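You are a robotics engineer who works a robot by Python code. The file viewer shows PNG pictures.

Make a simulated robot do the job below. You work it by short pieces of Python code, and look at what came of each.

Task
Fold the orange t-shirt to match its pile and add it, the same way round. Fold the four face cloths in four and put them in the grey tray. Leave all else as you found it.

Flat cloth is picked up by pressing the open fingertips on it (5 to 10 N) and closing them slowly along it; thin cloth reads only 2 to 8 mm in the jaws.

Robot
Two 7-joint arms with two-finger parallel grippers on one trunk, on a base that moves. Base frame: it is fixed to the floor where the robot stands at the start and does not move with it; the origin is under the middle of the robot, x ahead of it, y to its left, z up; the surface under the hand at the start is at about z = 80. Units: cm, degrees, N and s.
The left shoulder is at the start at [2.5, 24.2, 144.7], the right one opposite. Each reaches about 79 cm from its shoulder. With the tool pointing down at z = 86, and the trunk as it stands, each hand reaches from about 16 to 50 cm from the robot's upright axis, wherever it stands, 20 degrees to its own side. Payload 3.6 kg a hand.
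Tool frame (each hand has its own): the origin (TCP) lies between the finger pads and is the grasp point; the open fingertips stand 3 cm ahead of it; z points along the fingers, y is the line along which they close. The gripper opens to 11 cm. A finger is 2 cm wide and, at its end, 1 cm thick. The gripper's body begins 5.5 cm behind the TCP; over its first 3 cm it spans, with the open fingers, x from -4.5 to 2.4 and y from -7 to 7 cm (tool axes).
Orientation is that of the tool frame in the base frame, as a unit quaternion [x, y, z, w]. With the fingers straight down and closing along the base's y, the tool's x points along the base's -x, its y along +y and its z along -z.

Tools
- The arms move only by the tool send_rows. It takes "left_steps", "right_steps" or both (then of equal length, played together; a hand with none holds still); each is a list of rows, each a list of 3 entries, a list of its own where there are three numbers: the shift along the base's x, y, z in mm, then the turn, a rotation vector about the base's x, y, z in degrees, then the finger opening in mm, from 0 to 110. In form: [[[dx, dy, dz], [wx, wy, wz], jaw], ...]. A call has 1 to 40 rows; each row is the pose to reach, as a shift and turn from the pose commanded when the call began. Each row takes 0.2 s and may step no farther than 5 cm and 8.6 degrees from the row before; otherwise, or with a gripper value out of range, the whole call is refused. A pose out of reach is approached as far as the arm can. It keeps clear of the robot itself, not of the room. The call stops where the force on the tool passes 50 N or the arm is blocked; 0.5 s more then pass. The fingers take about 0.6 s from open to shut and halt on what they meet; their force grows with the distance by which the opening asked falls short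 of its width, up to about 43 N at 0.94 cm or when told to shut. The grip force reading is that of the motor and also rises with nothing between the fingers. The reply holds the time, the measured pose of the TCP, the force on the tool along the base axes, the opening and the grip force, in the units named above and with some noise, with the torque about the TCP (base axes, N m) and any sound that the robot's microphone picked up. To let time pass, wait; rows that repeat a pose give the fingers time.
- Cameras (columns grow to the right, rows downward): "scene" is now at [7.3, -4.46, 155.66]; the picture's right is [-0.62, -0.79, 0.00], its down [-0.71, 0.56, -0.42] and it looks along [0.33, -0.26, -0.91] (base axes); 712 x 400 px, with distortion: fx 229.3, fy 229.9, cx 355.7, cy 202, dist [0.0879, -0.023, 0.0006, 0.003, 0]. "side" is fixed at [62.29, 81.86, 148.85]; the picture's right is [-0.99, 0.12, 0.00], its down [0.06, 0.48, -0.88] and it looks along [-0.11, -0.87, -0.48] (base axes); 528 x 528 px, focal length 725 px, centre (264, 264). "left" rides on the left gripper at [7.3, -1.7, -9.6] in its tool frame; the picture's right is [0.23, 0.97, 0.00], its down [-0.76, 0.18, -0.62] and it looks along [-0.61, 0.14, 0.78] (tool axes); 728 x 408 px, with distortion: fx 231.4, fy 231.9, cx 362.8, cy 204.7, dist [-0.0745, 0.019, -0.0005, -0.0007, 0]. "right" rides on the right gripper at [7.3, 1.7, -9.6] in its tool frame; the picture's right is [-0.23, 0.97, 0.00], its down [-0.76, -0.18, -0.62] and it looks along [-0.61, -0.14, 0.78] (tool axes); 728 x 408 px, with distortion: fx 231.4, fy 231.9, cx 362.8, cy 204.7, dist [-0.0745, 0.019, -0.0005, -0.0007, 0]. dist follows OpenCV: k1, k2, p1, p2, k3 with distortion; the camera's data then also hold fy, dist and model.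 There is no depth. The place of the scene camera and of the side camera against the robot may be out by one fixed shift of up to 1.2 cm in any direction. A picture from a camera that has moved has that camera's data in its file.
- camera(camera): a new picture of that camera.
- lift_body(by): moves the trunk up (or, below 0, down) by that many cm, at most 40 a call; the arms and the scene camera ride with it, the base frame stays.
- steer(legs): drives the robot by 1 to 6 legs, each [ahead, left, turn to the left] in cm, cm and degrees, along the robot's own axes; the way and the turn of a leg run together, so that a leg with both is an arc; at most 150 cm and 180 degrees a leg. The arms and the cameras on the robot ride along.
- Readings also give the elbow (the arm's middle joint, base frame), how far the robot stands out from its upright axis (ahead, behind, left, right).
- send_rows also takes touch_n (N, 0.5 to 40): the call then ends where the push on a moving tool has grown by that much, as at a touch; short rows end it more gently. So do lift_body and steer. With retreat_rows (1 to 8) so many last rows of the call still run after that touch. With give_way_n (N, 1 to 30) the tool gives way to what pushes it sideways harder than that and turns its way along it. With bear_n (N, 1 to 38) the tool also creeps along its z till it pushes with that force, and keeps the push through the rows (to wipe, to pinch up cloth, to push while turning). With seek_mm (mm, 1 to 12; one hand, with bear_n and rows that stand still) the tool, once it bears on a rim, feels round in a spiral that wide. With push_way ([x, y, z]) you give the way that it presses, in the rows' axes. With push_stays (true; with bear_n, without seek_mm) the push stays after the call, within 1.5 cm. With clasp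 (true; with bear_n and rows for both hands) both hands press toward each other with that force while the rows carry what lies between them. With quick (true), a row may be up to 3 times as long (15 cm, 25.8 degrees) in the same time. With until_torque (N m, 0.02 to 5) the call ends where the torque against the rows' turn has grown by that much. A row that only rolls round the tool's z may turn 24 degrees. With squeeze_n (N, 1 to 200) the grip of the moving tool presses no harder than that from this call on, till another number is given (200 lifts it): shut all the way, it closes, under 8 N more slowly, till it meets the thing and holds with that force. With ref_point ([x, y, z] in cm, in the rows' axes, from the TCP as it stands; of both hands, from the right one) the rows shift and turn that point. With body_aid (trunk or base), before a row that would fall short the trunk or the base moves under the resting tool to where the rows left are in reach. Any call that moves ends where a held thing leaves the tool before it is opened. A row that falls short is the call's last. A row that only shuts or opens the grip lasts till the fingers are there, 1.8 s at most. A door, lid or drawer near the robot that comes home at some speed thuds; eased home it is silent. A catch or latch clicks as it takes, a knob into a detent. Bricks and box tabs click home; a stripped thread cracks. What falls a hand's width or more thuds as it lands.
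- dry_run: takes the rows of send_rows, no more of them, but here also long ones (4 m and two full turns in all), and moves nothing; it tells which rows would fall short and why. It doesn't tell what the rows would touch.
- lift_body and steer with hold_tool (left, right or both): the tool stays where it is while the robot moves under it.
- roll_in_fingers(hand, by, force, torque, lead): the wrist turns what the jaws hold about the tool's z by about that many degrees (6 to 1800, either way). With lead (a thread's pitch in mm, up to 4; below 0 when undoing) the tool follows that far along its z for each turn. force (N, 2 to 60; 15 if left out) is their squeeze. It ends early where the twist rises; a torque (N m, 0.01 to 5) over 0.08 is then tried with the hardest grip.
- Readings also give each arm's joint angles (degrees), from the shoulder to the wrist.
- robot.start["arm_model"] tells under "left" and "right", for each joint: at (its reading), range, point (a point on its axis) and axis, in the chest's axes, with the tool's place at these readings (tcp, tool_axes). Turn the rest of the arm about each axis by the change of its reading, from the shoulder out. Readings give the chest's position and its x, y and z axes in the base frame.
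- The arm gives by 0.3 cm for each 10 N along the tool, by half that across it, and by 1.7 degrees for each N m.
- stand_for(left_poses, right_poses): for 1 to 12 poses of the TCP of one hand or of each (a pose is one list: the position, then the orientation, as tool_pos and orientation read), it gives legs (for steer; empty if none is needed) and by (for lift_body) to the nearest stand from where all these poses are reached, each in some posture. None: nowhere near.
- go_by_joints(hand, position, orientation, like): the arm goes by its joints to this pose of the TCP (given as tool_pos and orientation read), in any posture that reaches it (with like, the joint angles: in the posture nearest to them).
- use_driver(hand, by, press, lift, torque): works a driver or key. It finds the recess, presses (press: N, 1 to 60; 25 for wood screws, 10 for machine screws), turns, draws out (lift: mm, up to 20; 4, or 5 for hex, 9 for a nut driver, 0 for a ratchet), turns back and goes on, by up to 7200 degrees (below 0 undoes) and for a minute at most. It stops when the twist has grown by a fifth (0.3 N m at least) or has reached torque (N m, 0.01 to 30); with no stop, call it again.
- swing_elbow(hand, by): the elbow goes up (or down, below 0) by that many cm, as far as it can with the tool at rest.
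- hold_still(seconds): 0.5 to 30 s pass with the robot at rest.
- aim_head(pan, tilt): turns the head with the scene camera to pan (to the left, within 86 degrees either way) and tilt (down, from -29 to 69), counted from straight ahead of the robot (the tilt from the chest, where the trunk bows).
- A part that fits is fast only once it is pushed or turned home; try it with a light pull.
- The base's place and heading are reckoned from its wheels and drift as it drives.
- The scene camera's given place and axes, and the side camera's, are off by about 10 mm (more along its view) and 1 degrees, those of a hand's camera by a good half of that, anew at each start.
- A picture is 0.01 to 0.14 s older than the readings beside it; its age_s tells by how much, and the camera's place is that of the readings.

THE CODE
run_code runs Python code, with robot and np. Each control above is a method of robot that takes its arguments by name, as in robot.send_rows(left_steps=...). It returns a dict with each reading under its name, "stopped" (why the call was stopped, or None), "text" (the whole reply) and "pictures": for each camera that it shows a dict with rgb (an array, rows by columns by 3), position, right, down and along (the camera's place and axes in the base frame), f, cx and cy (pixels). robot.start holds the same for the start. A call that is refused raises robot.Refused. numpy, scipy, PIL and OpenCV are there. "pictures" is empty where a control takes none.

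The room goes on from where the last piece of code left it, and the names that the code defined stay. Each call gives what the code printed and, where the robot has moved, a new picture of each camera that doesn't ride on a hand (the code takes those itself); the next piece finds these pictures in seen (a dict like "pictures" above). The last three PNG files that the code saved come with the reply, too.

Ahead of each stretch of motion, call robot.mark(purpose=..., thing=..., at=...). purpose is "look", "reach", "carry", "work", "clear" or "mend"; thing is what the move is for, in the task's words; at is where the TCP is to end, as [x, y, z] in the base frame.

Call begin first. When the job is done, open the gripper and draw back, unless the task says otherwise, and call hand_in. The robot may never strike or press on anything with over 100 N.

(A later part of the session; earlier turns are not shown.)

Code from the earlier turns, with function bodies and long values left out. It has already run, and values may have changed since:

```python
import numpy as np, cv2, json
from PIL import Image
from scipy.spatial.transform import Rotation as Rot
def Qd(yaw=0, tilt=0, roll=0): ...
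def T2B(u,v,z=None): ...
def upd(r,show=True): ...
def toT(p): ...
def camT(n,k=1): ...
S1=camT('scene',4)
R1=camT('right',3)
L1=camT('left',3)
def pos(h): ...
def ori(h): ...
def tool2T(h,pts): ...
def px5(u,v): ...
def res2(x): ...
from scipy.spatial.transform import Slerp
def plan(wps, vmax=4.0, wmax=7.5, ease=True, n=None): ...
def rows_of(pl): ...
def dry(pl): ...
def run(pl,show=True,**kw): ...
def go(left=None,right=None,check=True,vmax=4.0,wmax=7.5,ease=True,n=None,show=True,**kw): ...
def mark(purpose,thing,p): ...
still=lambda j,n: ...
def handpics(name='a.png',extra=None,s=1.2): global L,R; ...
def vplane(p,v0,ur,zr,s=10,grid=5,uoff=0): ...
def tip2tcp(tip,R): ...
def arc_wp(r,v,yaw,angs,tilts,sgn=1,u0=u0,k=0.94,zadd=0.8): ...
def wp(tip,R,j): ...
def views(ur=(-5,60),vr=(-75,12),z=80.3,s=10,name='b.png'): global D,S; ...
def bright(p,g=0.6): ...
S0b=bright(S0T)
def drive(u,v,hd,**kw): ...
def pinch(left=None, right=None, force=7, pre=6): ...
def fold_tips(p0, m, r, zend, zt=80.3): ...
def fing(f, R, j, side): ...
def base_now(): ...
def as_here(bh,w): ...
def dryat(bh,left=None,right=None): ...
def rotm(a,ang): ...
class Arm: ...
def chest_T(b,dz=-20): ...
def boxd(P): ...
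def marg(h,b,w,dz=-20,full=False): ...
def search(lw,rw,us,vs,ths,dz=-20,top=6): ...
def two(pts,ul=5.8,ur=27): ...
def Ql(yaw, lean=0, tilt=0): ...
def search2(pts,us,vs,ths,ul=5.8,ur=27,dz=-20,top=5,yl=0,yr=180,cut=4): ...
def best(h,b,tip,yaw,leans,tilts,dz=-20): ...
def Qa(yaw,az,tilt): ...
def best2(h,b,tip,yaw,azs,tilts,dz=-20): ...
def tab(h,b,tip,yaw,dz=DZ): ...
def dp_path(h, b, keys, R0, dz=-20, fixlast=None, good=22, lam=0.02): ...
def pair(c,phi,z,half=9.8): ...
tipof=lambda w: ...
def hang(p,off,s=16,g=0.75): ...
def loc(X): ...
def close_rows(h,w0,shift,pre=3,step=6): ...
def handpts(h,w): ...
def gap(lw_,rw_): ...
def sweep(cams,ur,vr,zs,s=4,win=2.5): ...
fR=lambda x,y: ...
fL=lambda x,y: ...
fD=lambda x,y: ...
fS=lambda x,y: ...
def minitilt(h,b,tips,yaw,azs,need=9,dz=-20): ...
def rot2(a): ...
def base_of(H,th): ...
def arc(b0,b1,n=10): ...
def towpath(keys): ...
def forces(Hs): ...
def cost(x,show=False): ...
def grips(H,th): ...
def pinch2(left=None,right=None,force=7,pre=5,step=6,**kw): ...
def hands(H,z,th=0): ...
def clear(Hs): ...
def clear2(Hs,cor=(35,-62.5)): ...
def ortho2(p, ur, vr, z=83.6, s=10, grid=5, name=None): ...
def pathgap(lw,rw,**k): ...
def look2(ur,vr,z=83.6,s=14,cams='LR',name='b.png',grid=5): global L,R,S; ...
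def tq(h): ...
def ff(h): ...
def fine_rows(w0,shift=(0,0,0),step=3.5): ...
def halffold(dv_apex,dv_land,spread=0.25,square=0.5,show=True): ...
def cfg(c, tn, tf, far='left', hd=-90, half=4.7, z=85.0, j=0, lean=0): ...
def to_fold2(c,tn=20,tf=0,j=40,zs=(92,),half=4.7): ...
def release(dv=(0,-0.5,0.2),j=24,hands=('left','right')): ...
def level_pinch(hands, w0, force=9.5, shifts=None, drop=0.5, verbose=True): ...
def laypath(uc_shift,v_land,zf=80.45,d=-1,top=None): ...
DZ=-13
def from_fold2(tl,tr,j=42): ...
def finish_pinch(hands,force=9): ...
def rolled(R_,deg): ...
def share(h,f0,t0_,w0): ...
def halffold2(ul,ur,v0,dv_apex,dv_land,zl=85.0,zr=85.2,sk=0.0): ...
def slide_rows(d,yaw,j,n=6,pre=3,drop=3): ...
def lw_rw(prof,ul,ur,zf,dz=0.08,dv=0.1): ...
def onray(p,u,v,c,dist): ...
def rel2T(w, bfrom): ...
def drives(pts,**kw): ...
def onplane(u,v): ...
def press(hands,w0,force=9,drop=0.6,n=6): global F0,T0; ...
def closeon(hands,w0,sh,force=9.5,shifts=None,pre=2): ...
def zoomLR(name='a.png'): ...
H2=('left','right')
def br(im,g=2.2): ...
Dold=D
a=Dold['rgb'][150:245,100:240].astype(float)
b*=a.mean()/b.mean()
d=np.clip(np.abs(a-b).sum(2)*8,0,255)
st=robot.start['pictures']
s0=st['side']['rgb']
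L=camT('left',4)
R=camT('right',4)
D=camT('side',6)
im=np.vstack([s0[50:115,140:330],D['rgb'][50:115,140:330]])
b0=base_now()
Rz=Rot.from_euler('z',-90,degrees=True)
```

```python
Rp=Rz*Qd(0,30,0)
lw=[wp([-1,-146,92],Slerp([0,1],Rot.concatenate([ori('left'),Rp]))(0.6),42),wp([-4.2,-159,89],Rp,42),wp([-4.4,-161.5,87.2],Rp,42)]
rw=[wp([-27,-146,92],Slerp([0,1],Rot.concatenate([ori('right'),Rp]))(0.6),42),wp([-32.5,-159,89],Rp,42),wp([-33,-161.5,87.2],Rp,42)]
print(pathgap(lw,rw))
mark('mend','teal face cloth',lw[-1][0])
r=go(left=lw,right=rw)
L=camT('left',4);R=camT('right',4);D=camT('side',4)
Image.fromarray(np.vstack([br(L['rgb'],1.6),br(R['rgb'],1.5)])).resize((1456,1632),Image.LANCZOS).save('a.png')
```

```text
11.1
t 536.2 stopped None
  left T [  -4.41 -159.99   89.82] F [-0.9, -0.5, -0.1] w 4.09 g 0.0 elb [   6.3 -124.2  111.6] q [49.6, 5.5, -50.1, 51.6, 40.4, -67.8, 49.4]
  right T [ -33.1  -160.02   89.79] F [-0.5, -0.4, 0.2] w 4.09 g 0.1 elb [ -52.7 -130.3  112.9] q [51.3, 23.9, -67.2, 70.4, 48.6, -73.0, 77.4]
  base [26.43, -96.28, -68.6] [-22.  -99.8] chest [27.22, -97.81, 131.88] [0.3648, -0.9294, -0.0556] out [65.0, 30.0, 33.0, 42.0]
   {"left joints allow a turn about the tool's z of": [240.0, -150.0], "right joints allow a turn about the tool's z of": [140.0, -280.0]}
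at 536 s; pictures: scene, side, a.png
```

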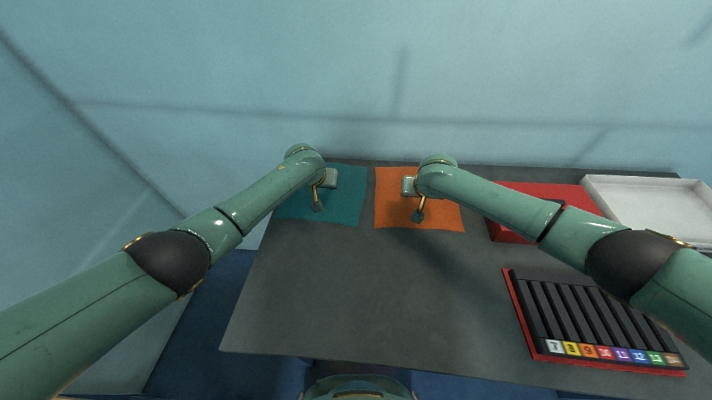

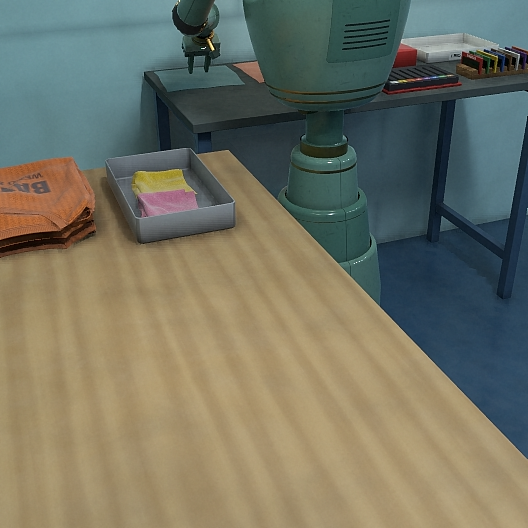

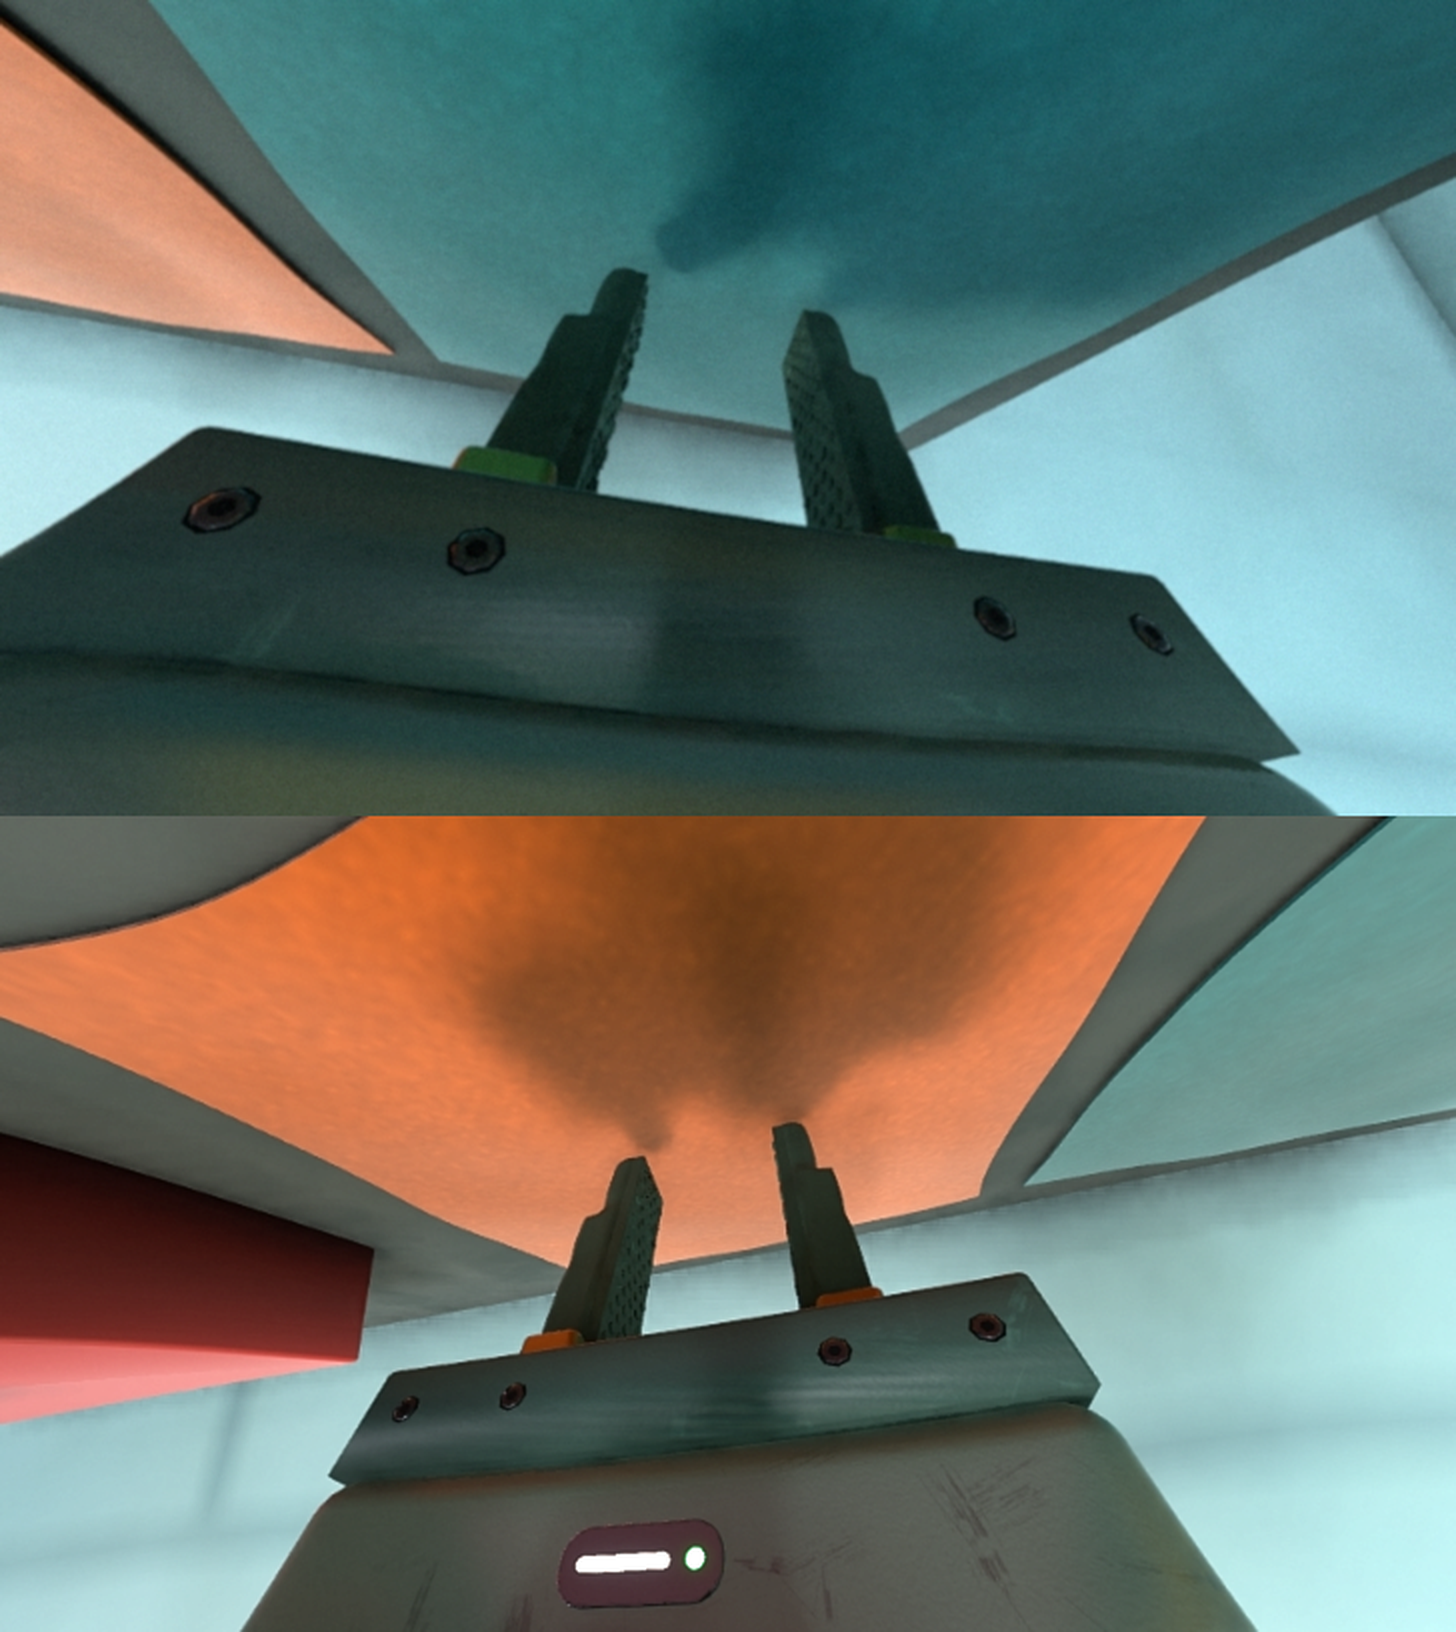

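```python
r=go(left=[wp([-4.4,-161.5,85.85],Rp,42)],right=[wp([-33,-161.5,86.05],Rp,42)],show=False,n=3,ease=False)
sh=press(H2,42,9,{'left':0.6,'right':0.55})
r=closeon(H2,42,sh)
print(pos('left'),pos('right'))
L=camT('left',3);R=camT('right',3)
Image.fromarray(np.hstack([br(L['rgb'],1.6),br(R['rgb'],1.5)])).resize((1747,490),Image.LANCZOS).save('a.png'); zoomLR('b.png')
```

```text
{'left': (np.float64(8.9), np.float64(0.49), np.float64(87.81)), 'right': (np.float64(9.0), np.float64(-0.51), np.float64(88.17))}
stopped None [('left', 0.0, 31.8), ('right', 0.0, 33.1)] t 542.5
[  -4.37984971 -159.78465475   87.8       ] [ -32.94349532 -159.72942996   88.17      ]
at 543 s; pictures: scene, side, a.png, b.png
```

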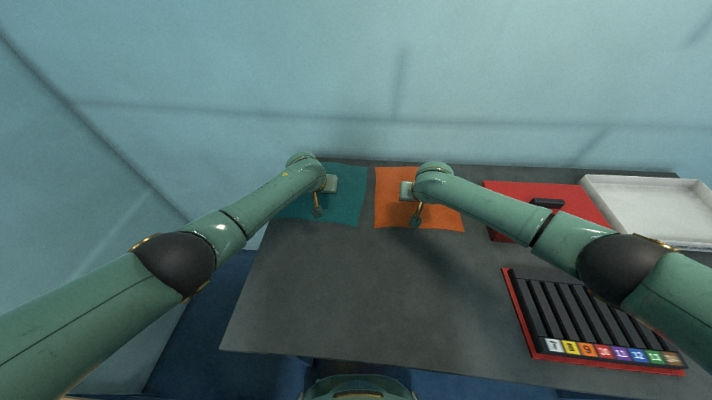

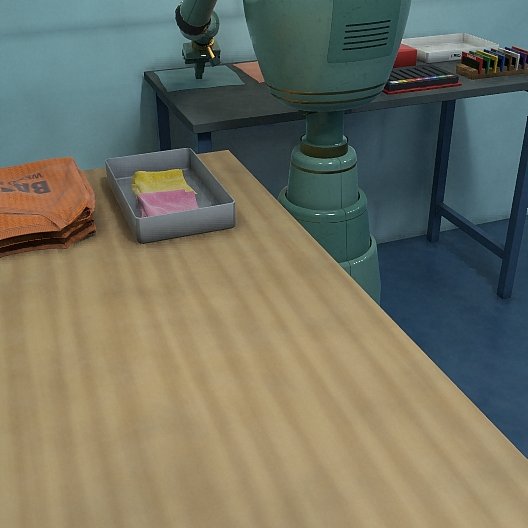

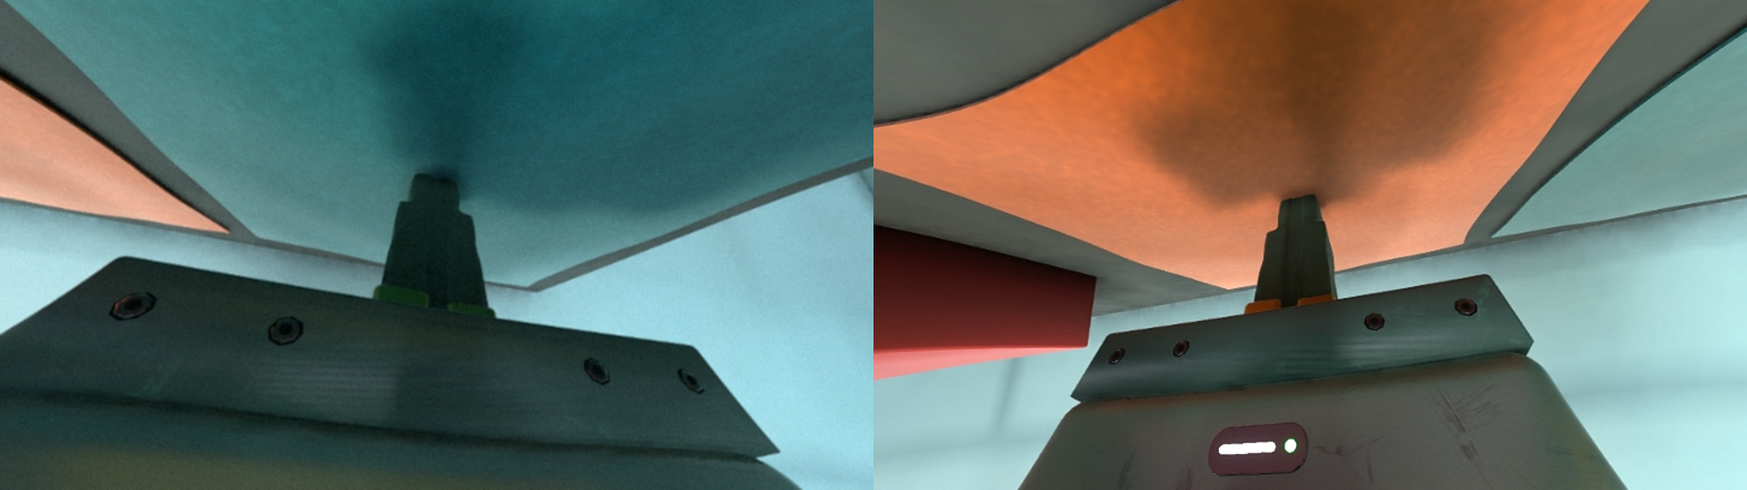

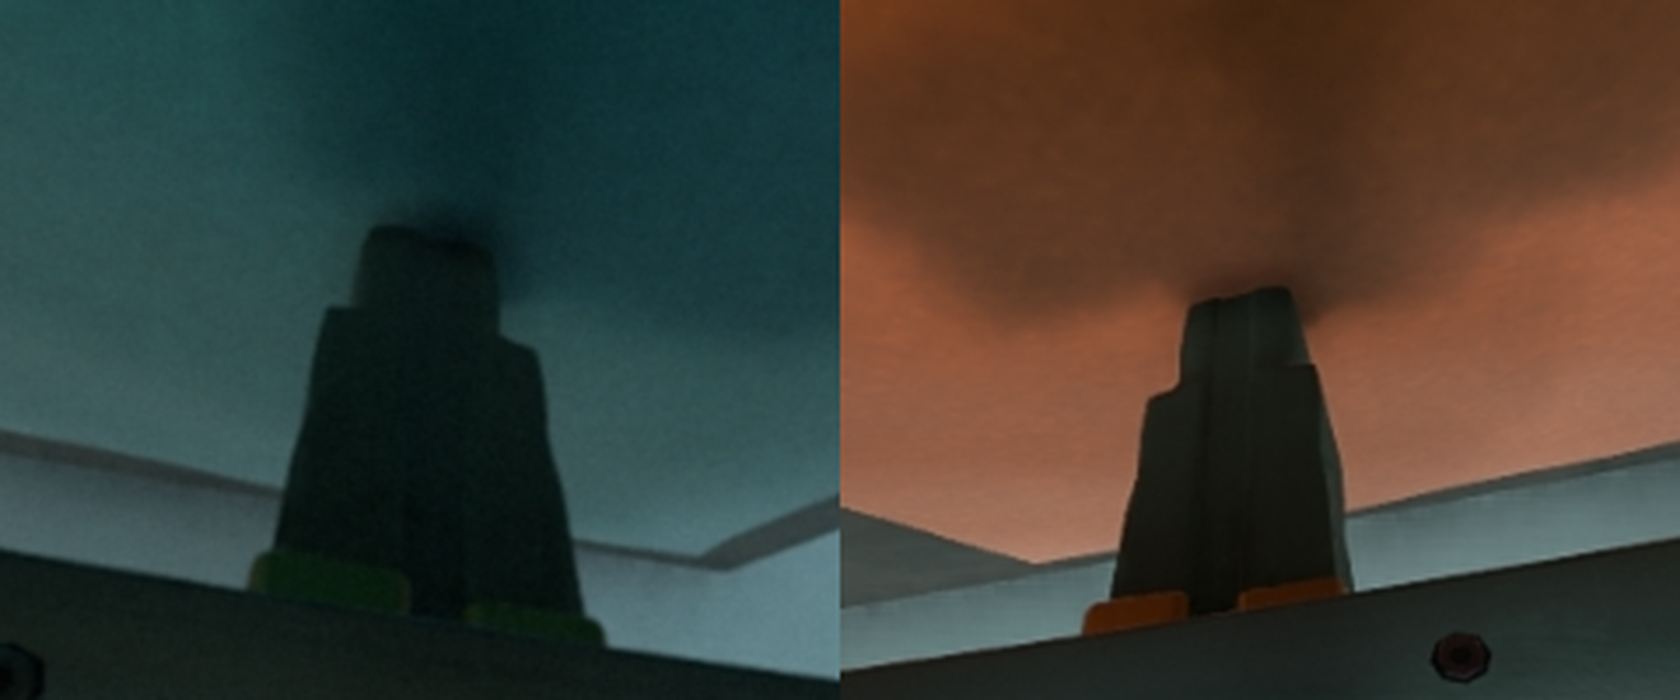

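```python
mark('clear','teal face cloth',[-8,-135,104])
r=go(left=[(pos('left')+[0,0.5,2],ori('left'),6),wp([-6,-149,94],Rp,36),wp([-8,-139,101],Rz*Qd(0,25,0),40)],
     right=[(pos('right')+[0,0.5,2],ori('right'),6),wp([-32,-149,94],Rp,36),wp([-32,-139,101],Rz*Qd(0,25,0),40)],show=False)
mark('look','face cloths',pos('right'))
r=upd(robot.aim_head(pan=-80,tilt=28),False)
S=camT('scene',3); Image.fromarray(S['rgb']).resize((1780,1000),Image.LANCZOS).save('a.png'); Sr=S
```

```text
at 547 s; pictures: scene, side, a.png
```

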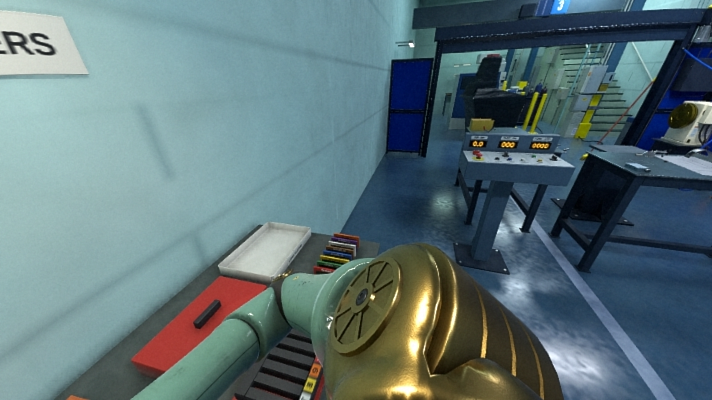

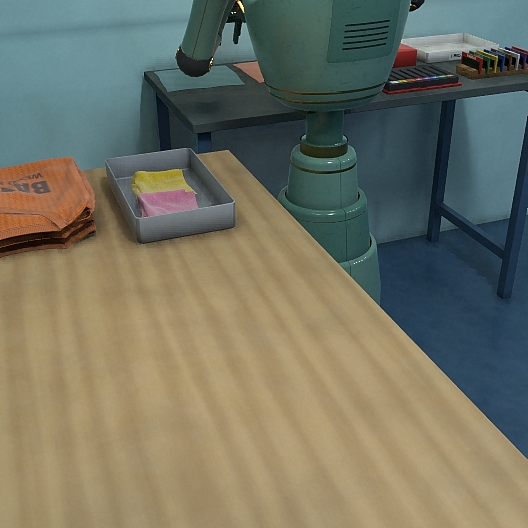

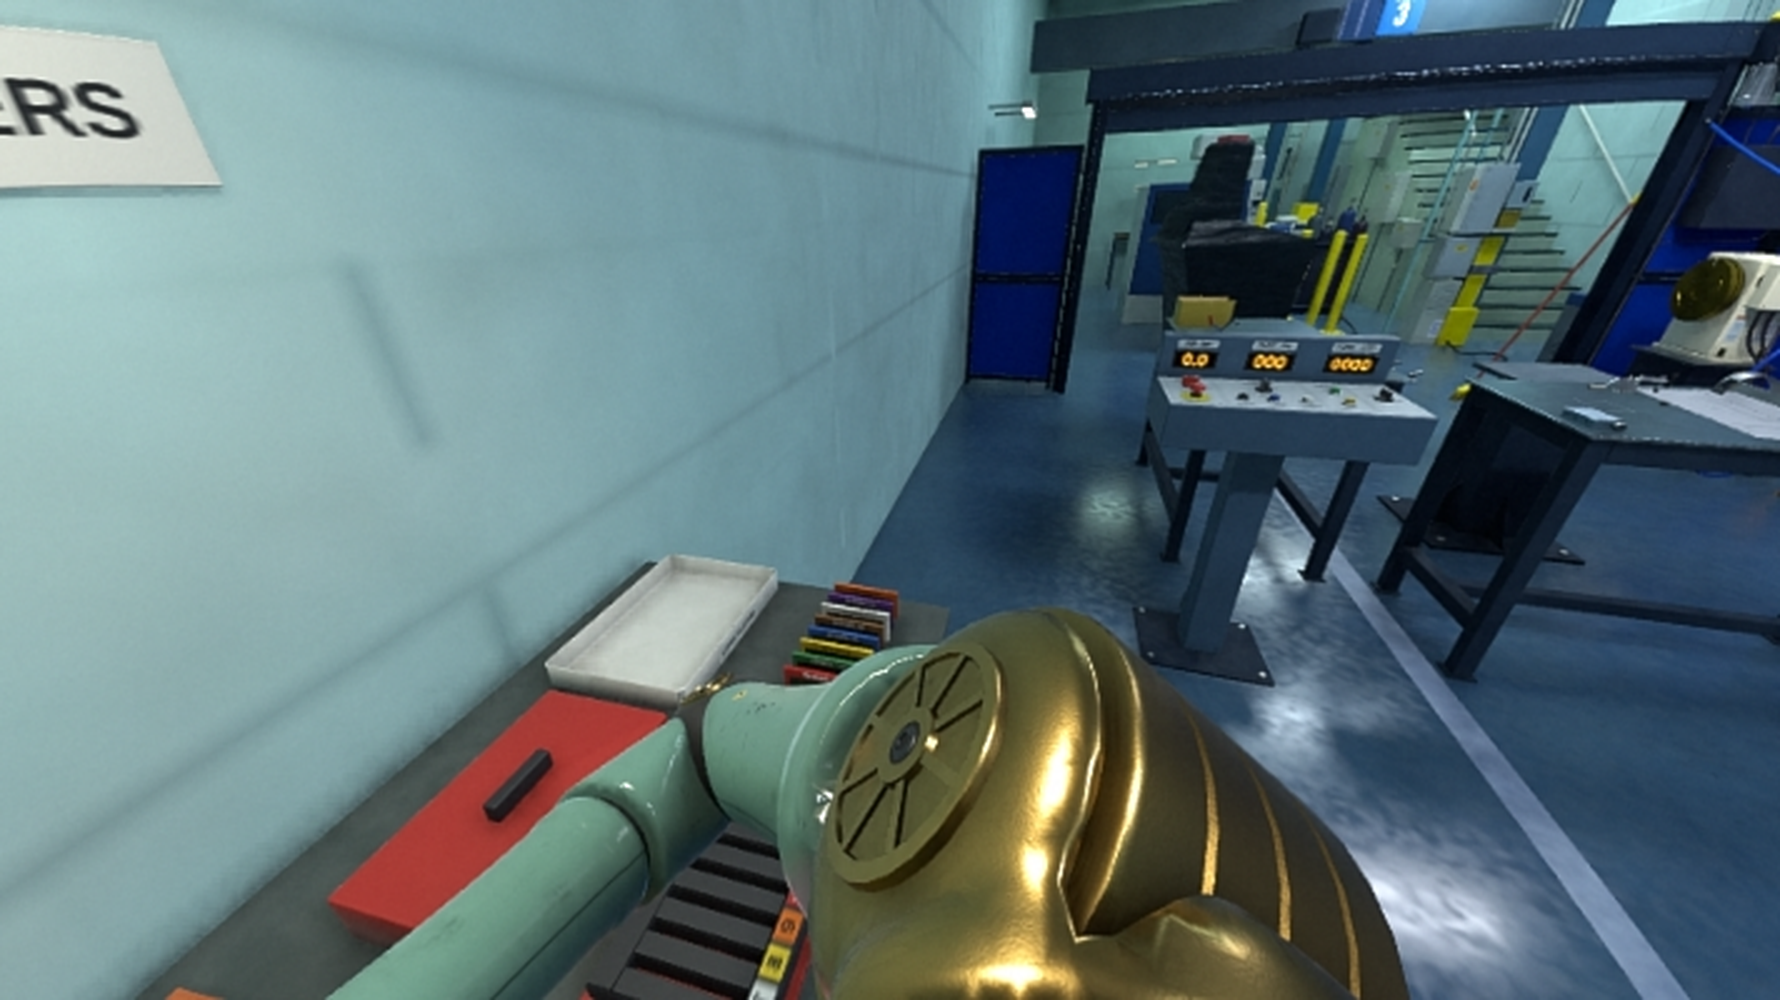

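```python
r=upd(robot.aim_head(pan=-5,tilt=15),False)
S=camT('scene',3); a=S['rgb'].copy(); Sm=S
r=upd(robot.aim_head(pan=85,tilt=25),False)
S=camT('scene',3); Sl=S
Image.fromarray(np.vstack([a,S['rgb']])).resize((1424,1600),Image.LANCZOS).save('a.png')
```

```text
at 551 s; pictures: scene, side, a.png
```

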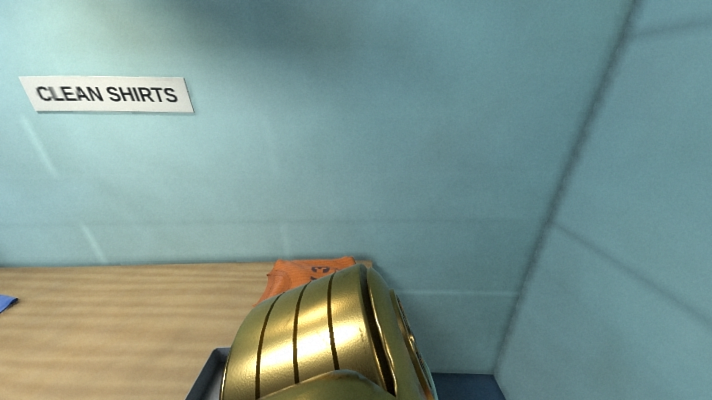

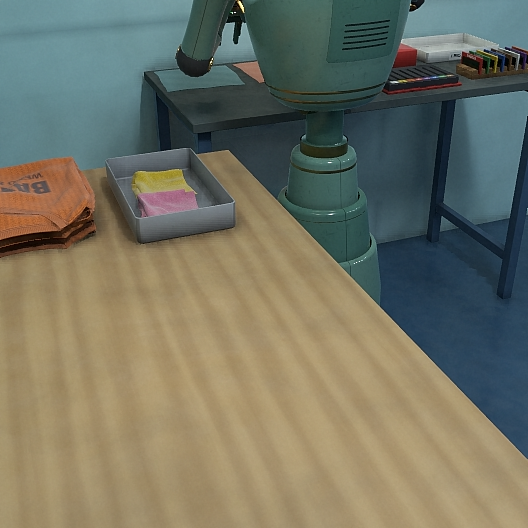

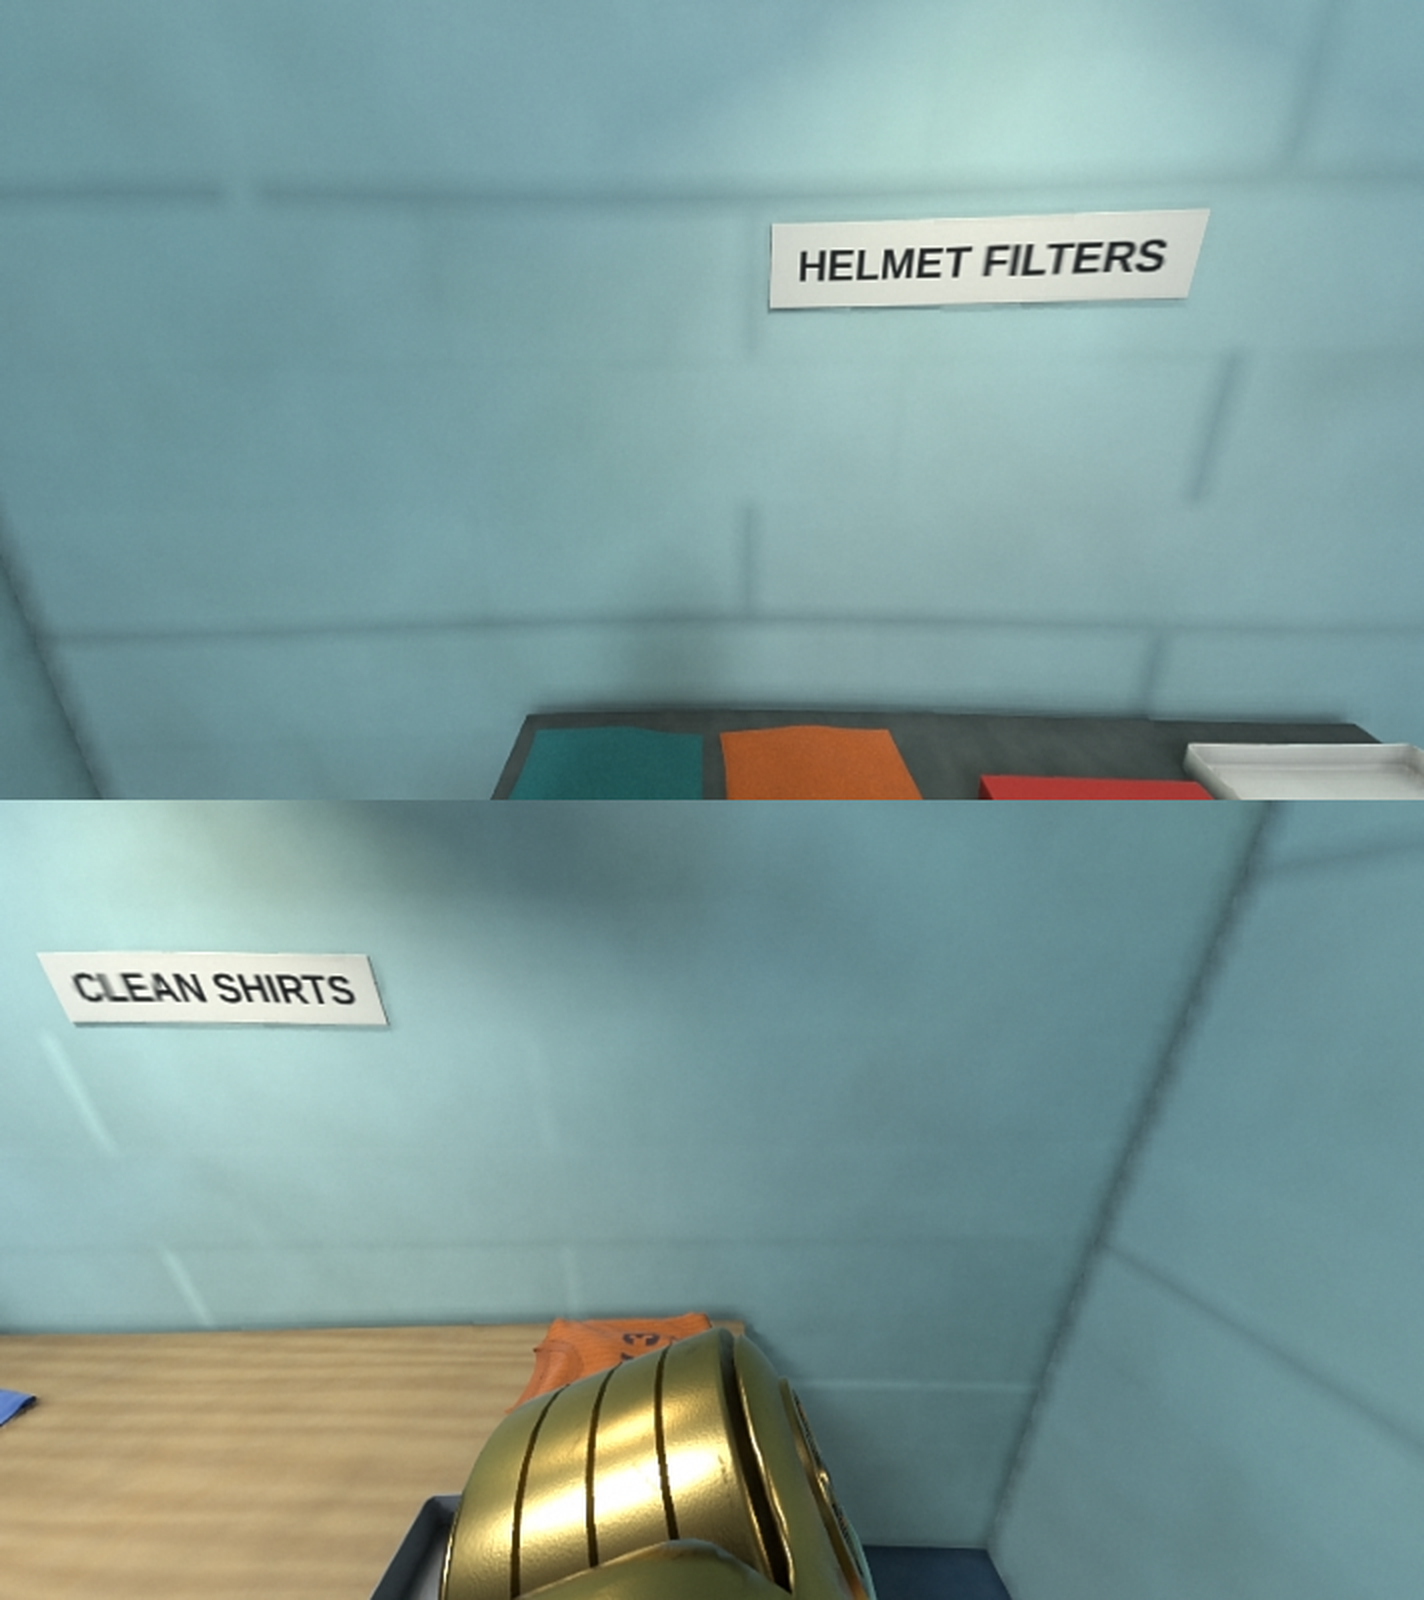

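```python
ims=[st['left']['rgb'],st['right']['rgb'],L1['rgb'],R1['rgb']]
im=np.vstack([np.hstack(ims[:2]),np.hstack(ims[2:])]); Image.fromarray(im).resize((1820,1020),Image.LANCZOS).save('a.png')
Image.fromarray(np.hstack([S1['rgb'],S0b['rgb']])).resize((1780,500),Image.LANCZOS).save('b.png')
Image.fromarray(s0).resize((1056,1056),Image.LANCZOS).save('c.png')
```

```text
at 551 s; pictures: a.png, b.png, c.png
```

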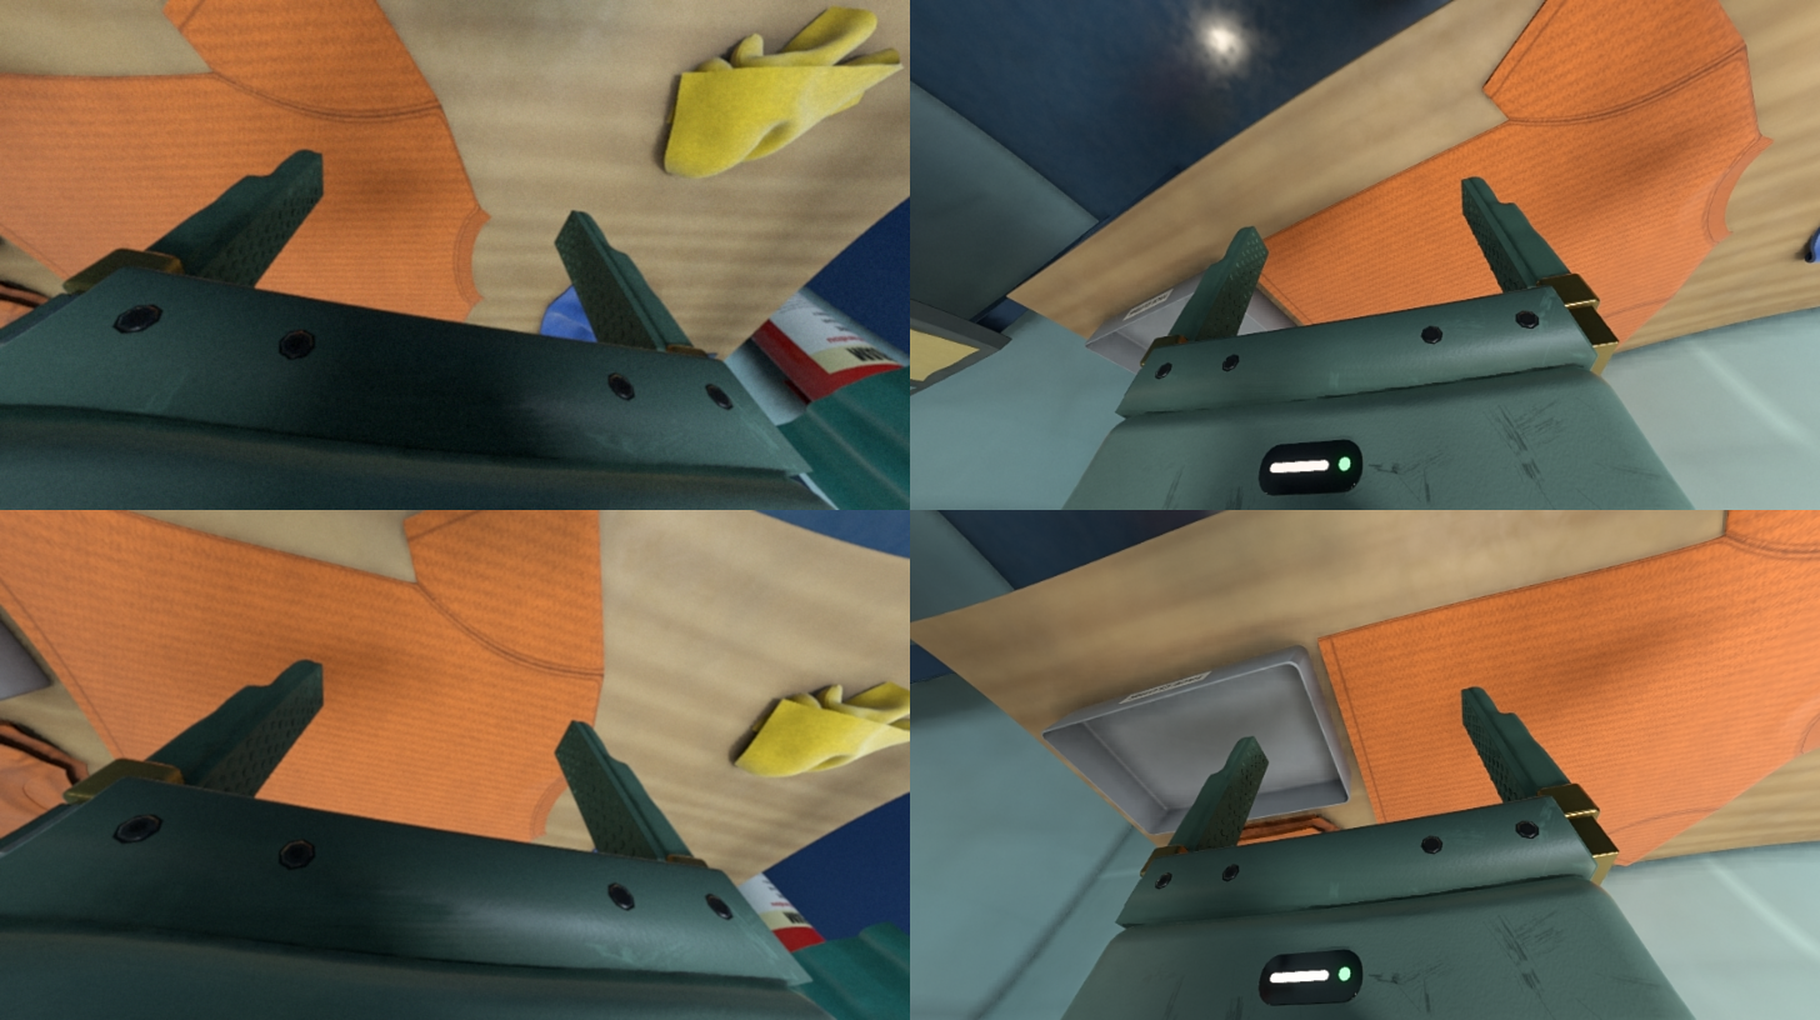

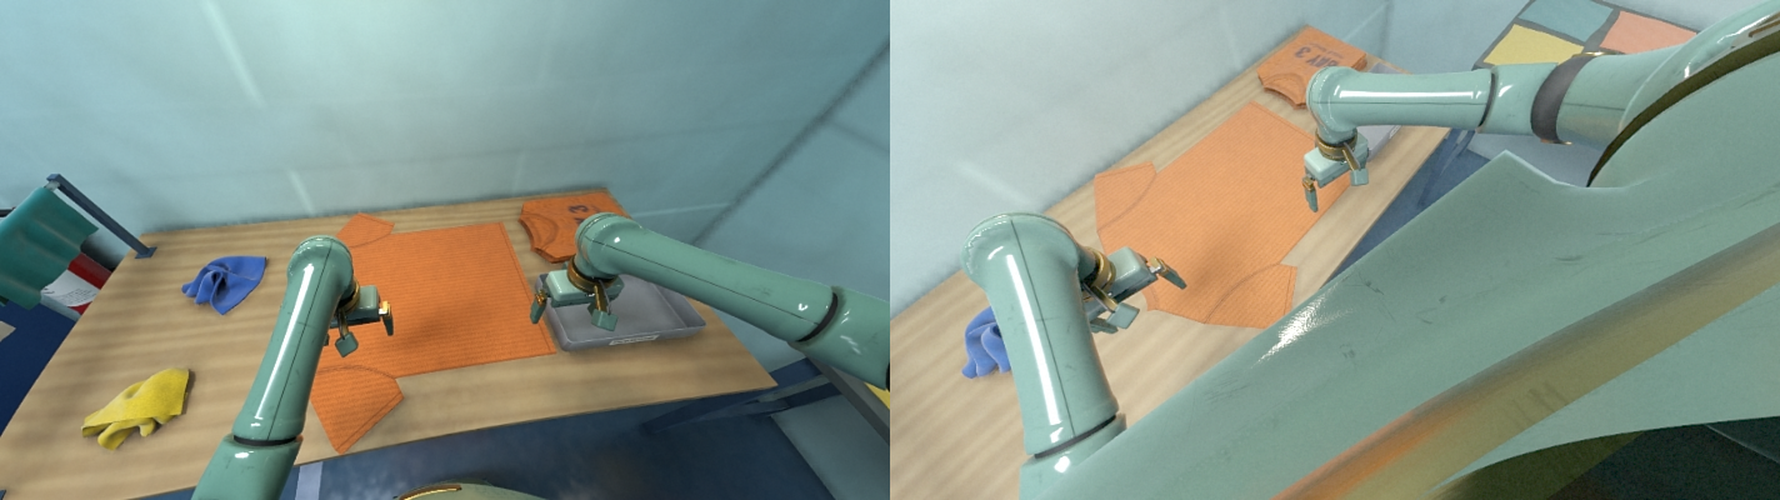

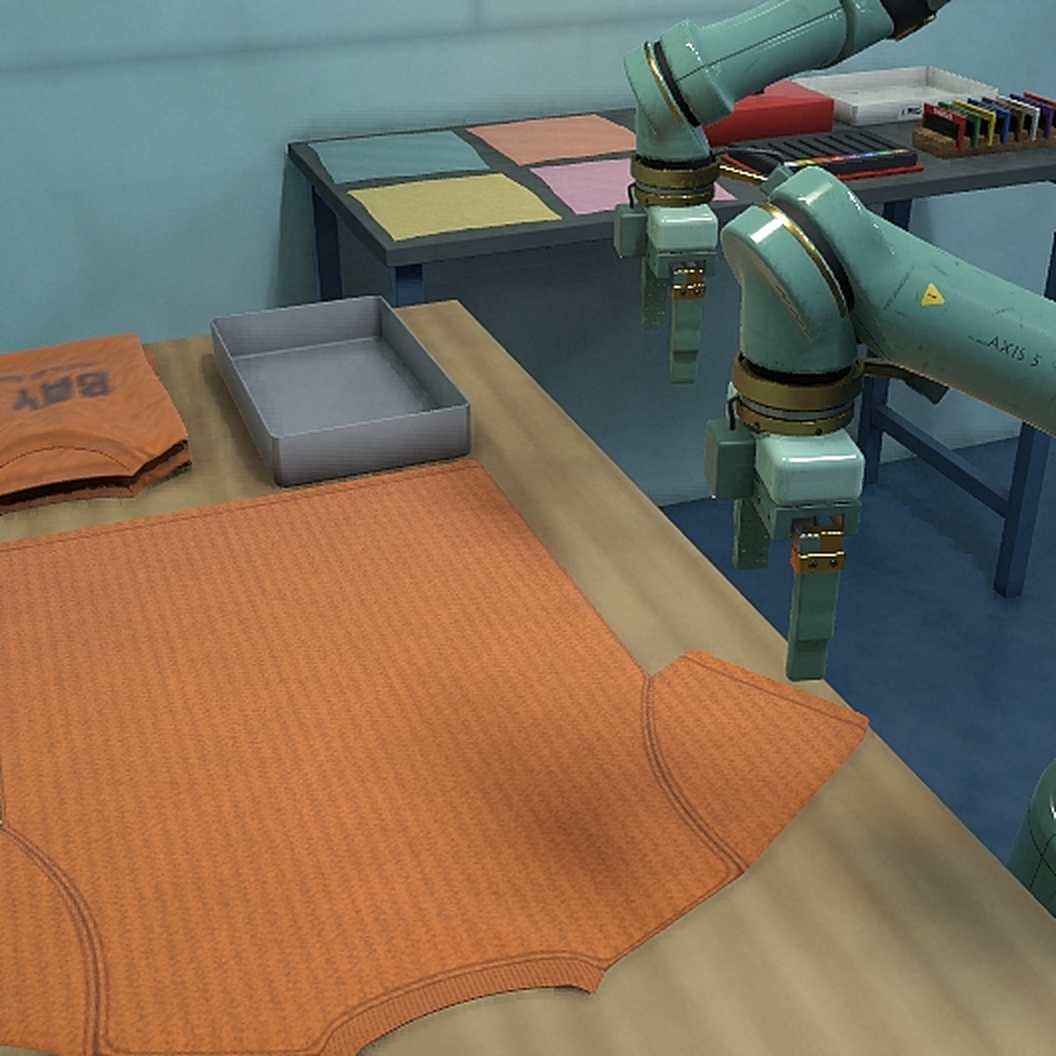

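```python
mark('look','face cloths',[10,-5,104])
r=upd(robot.aim_head(pan=35,tilt=38),False)
r=drives([(-33,-80,-35),(-33,-45,0),(-30,-5,0)])
S=camT('scene',4); Image.fromarray(S['rgb']).resize((1780,1000),Image.LANCZOS).save('a.png')
```

```text
[[-23.3   0.9  48. ]
 [-10.7  33.9  35. ]
 [  3.   40.    0. ]]
t 560.3 stopped None
  left T [  9.04   3.93 103.2 ] F [0.3, -1.0, 0.0] w 4.0 g 0.0 elb [-14.1  22.7 103.6] q [23.8, 11.0, -38.7, 124.4, 68.4, -147.1, 96.3]
  right T [  6.52 -20.01 103.29] F [0.1, -0.4, 0.1] w 3.91 g 0.0 elb [ -7.5 -46.5 113. ] q [45.2, 37.3, -64.6, 133.1, 81.5, -134.6, 130.8]
  base [-5.04, -7.4, 15.2] [-30.4  -5.9] chest [-3.34, -6.81, 131.87] [0.9633, 0.2626, -0.0556] out [42.0, 31.0, 35.0, 48.0]
at 560 s; pictures: scene, side, a.png
```

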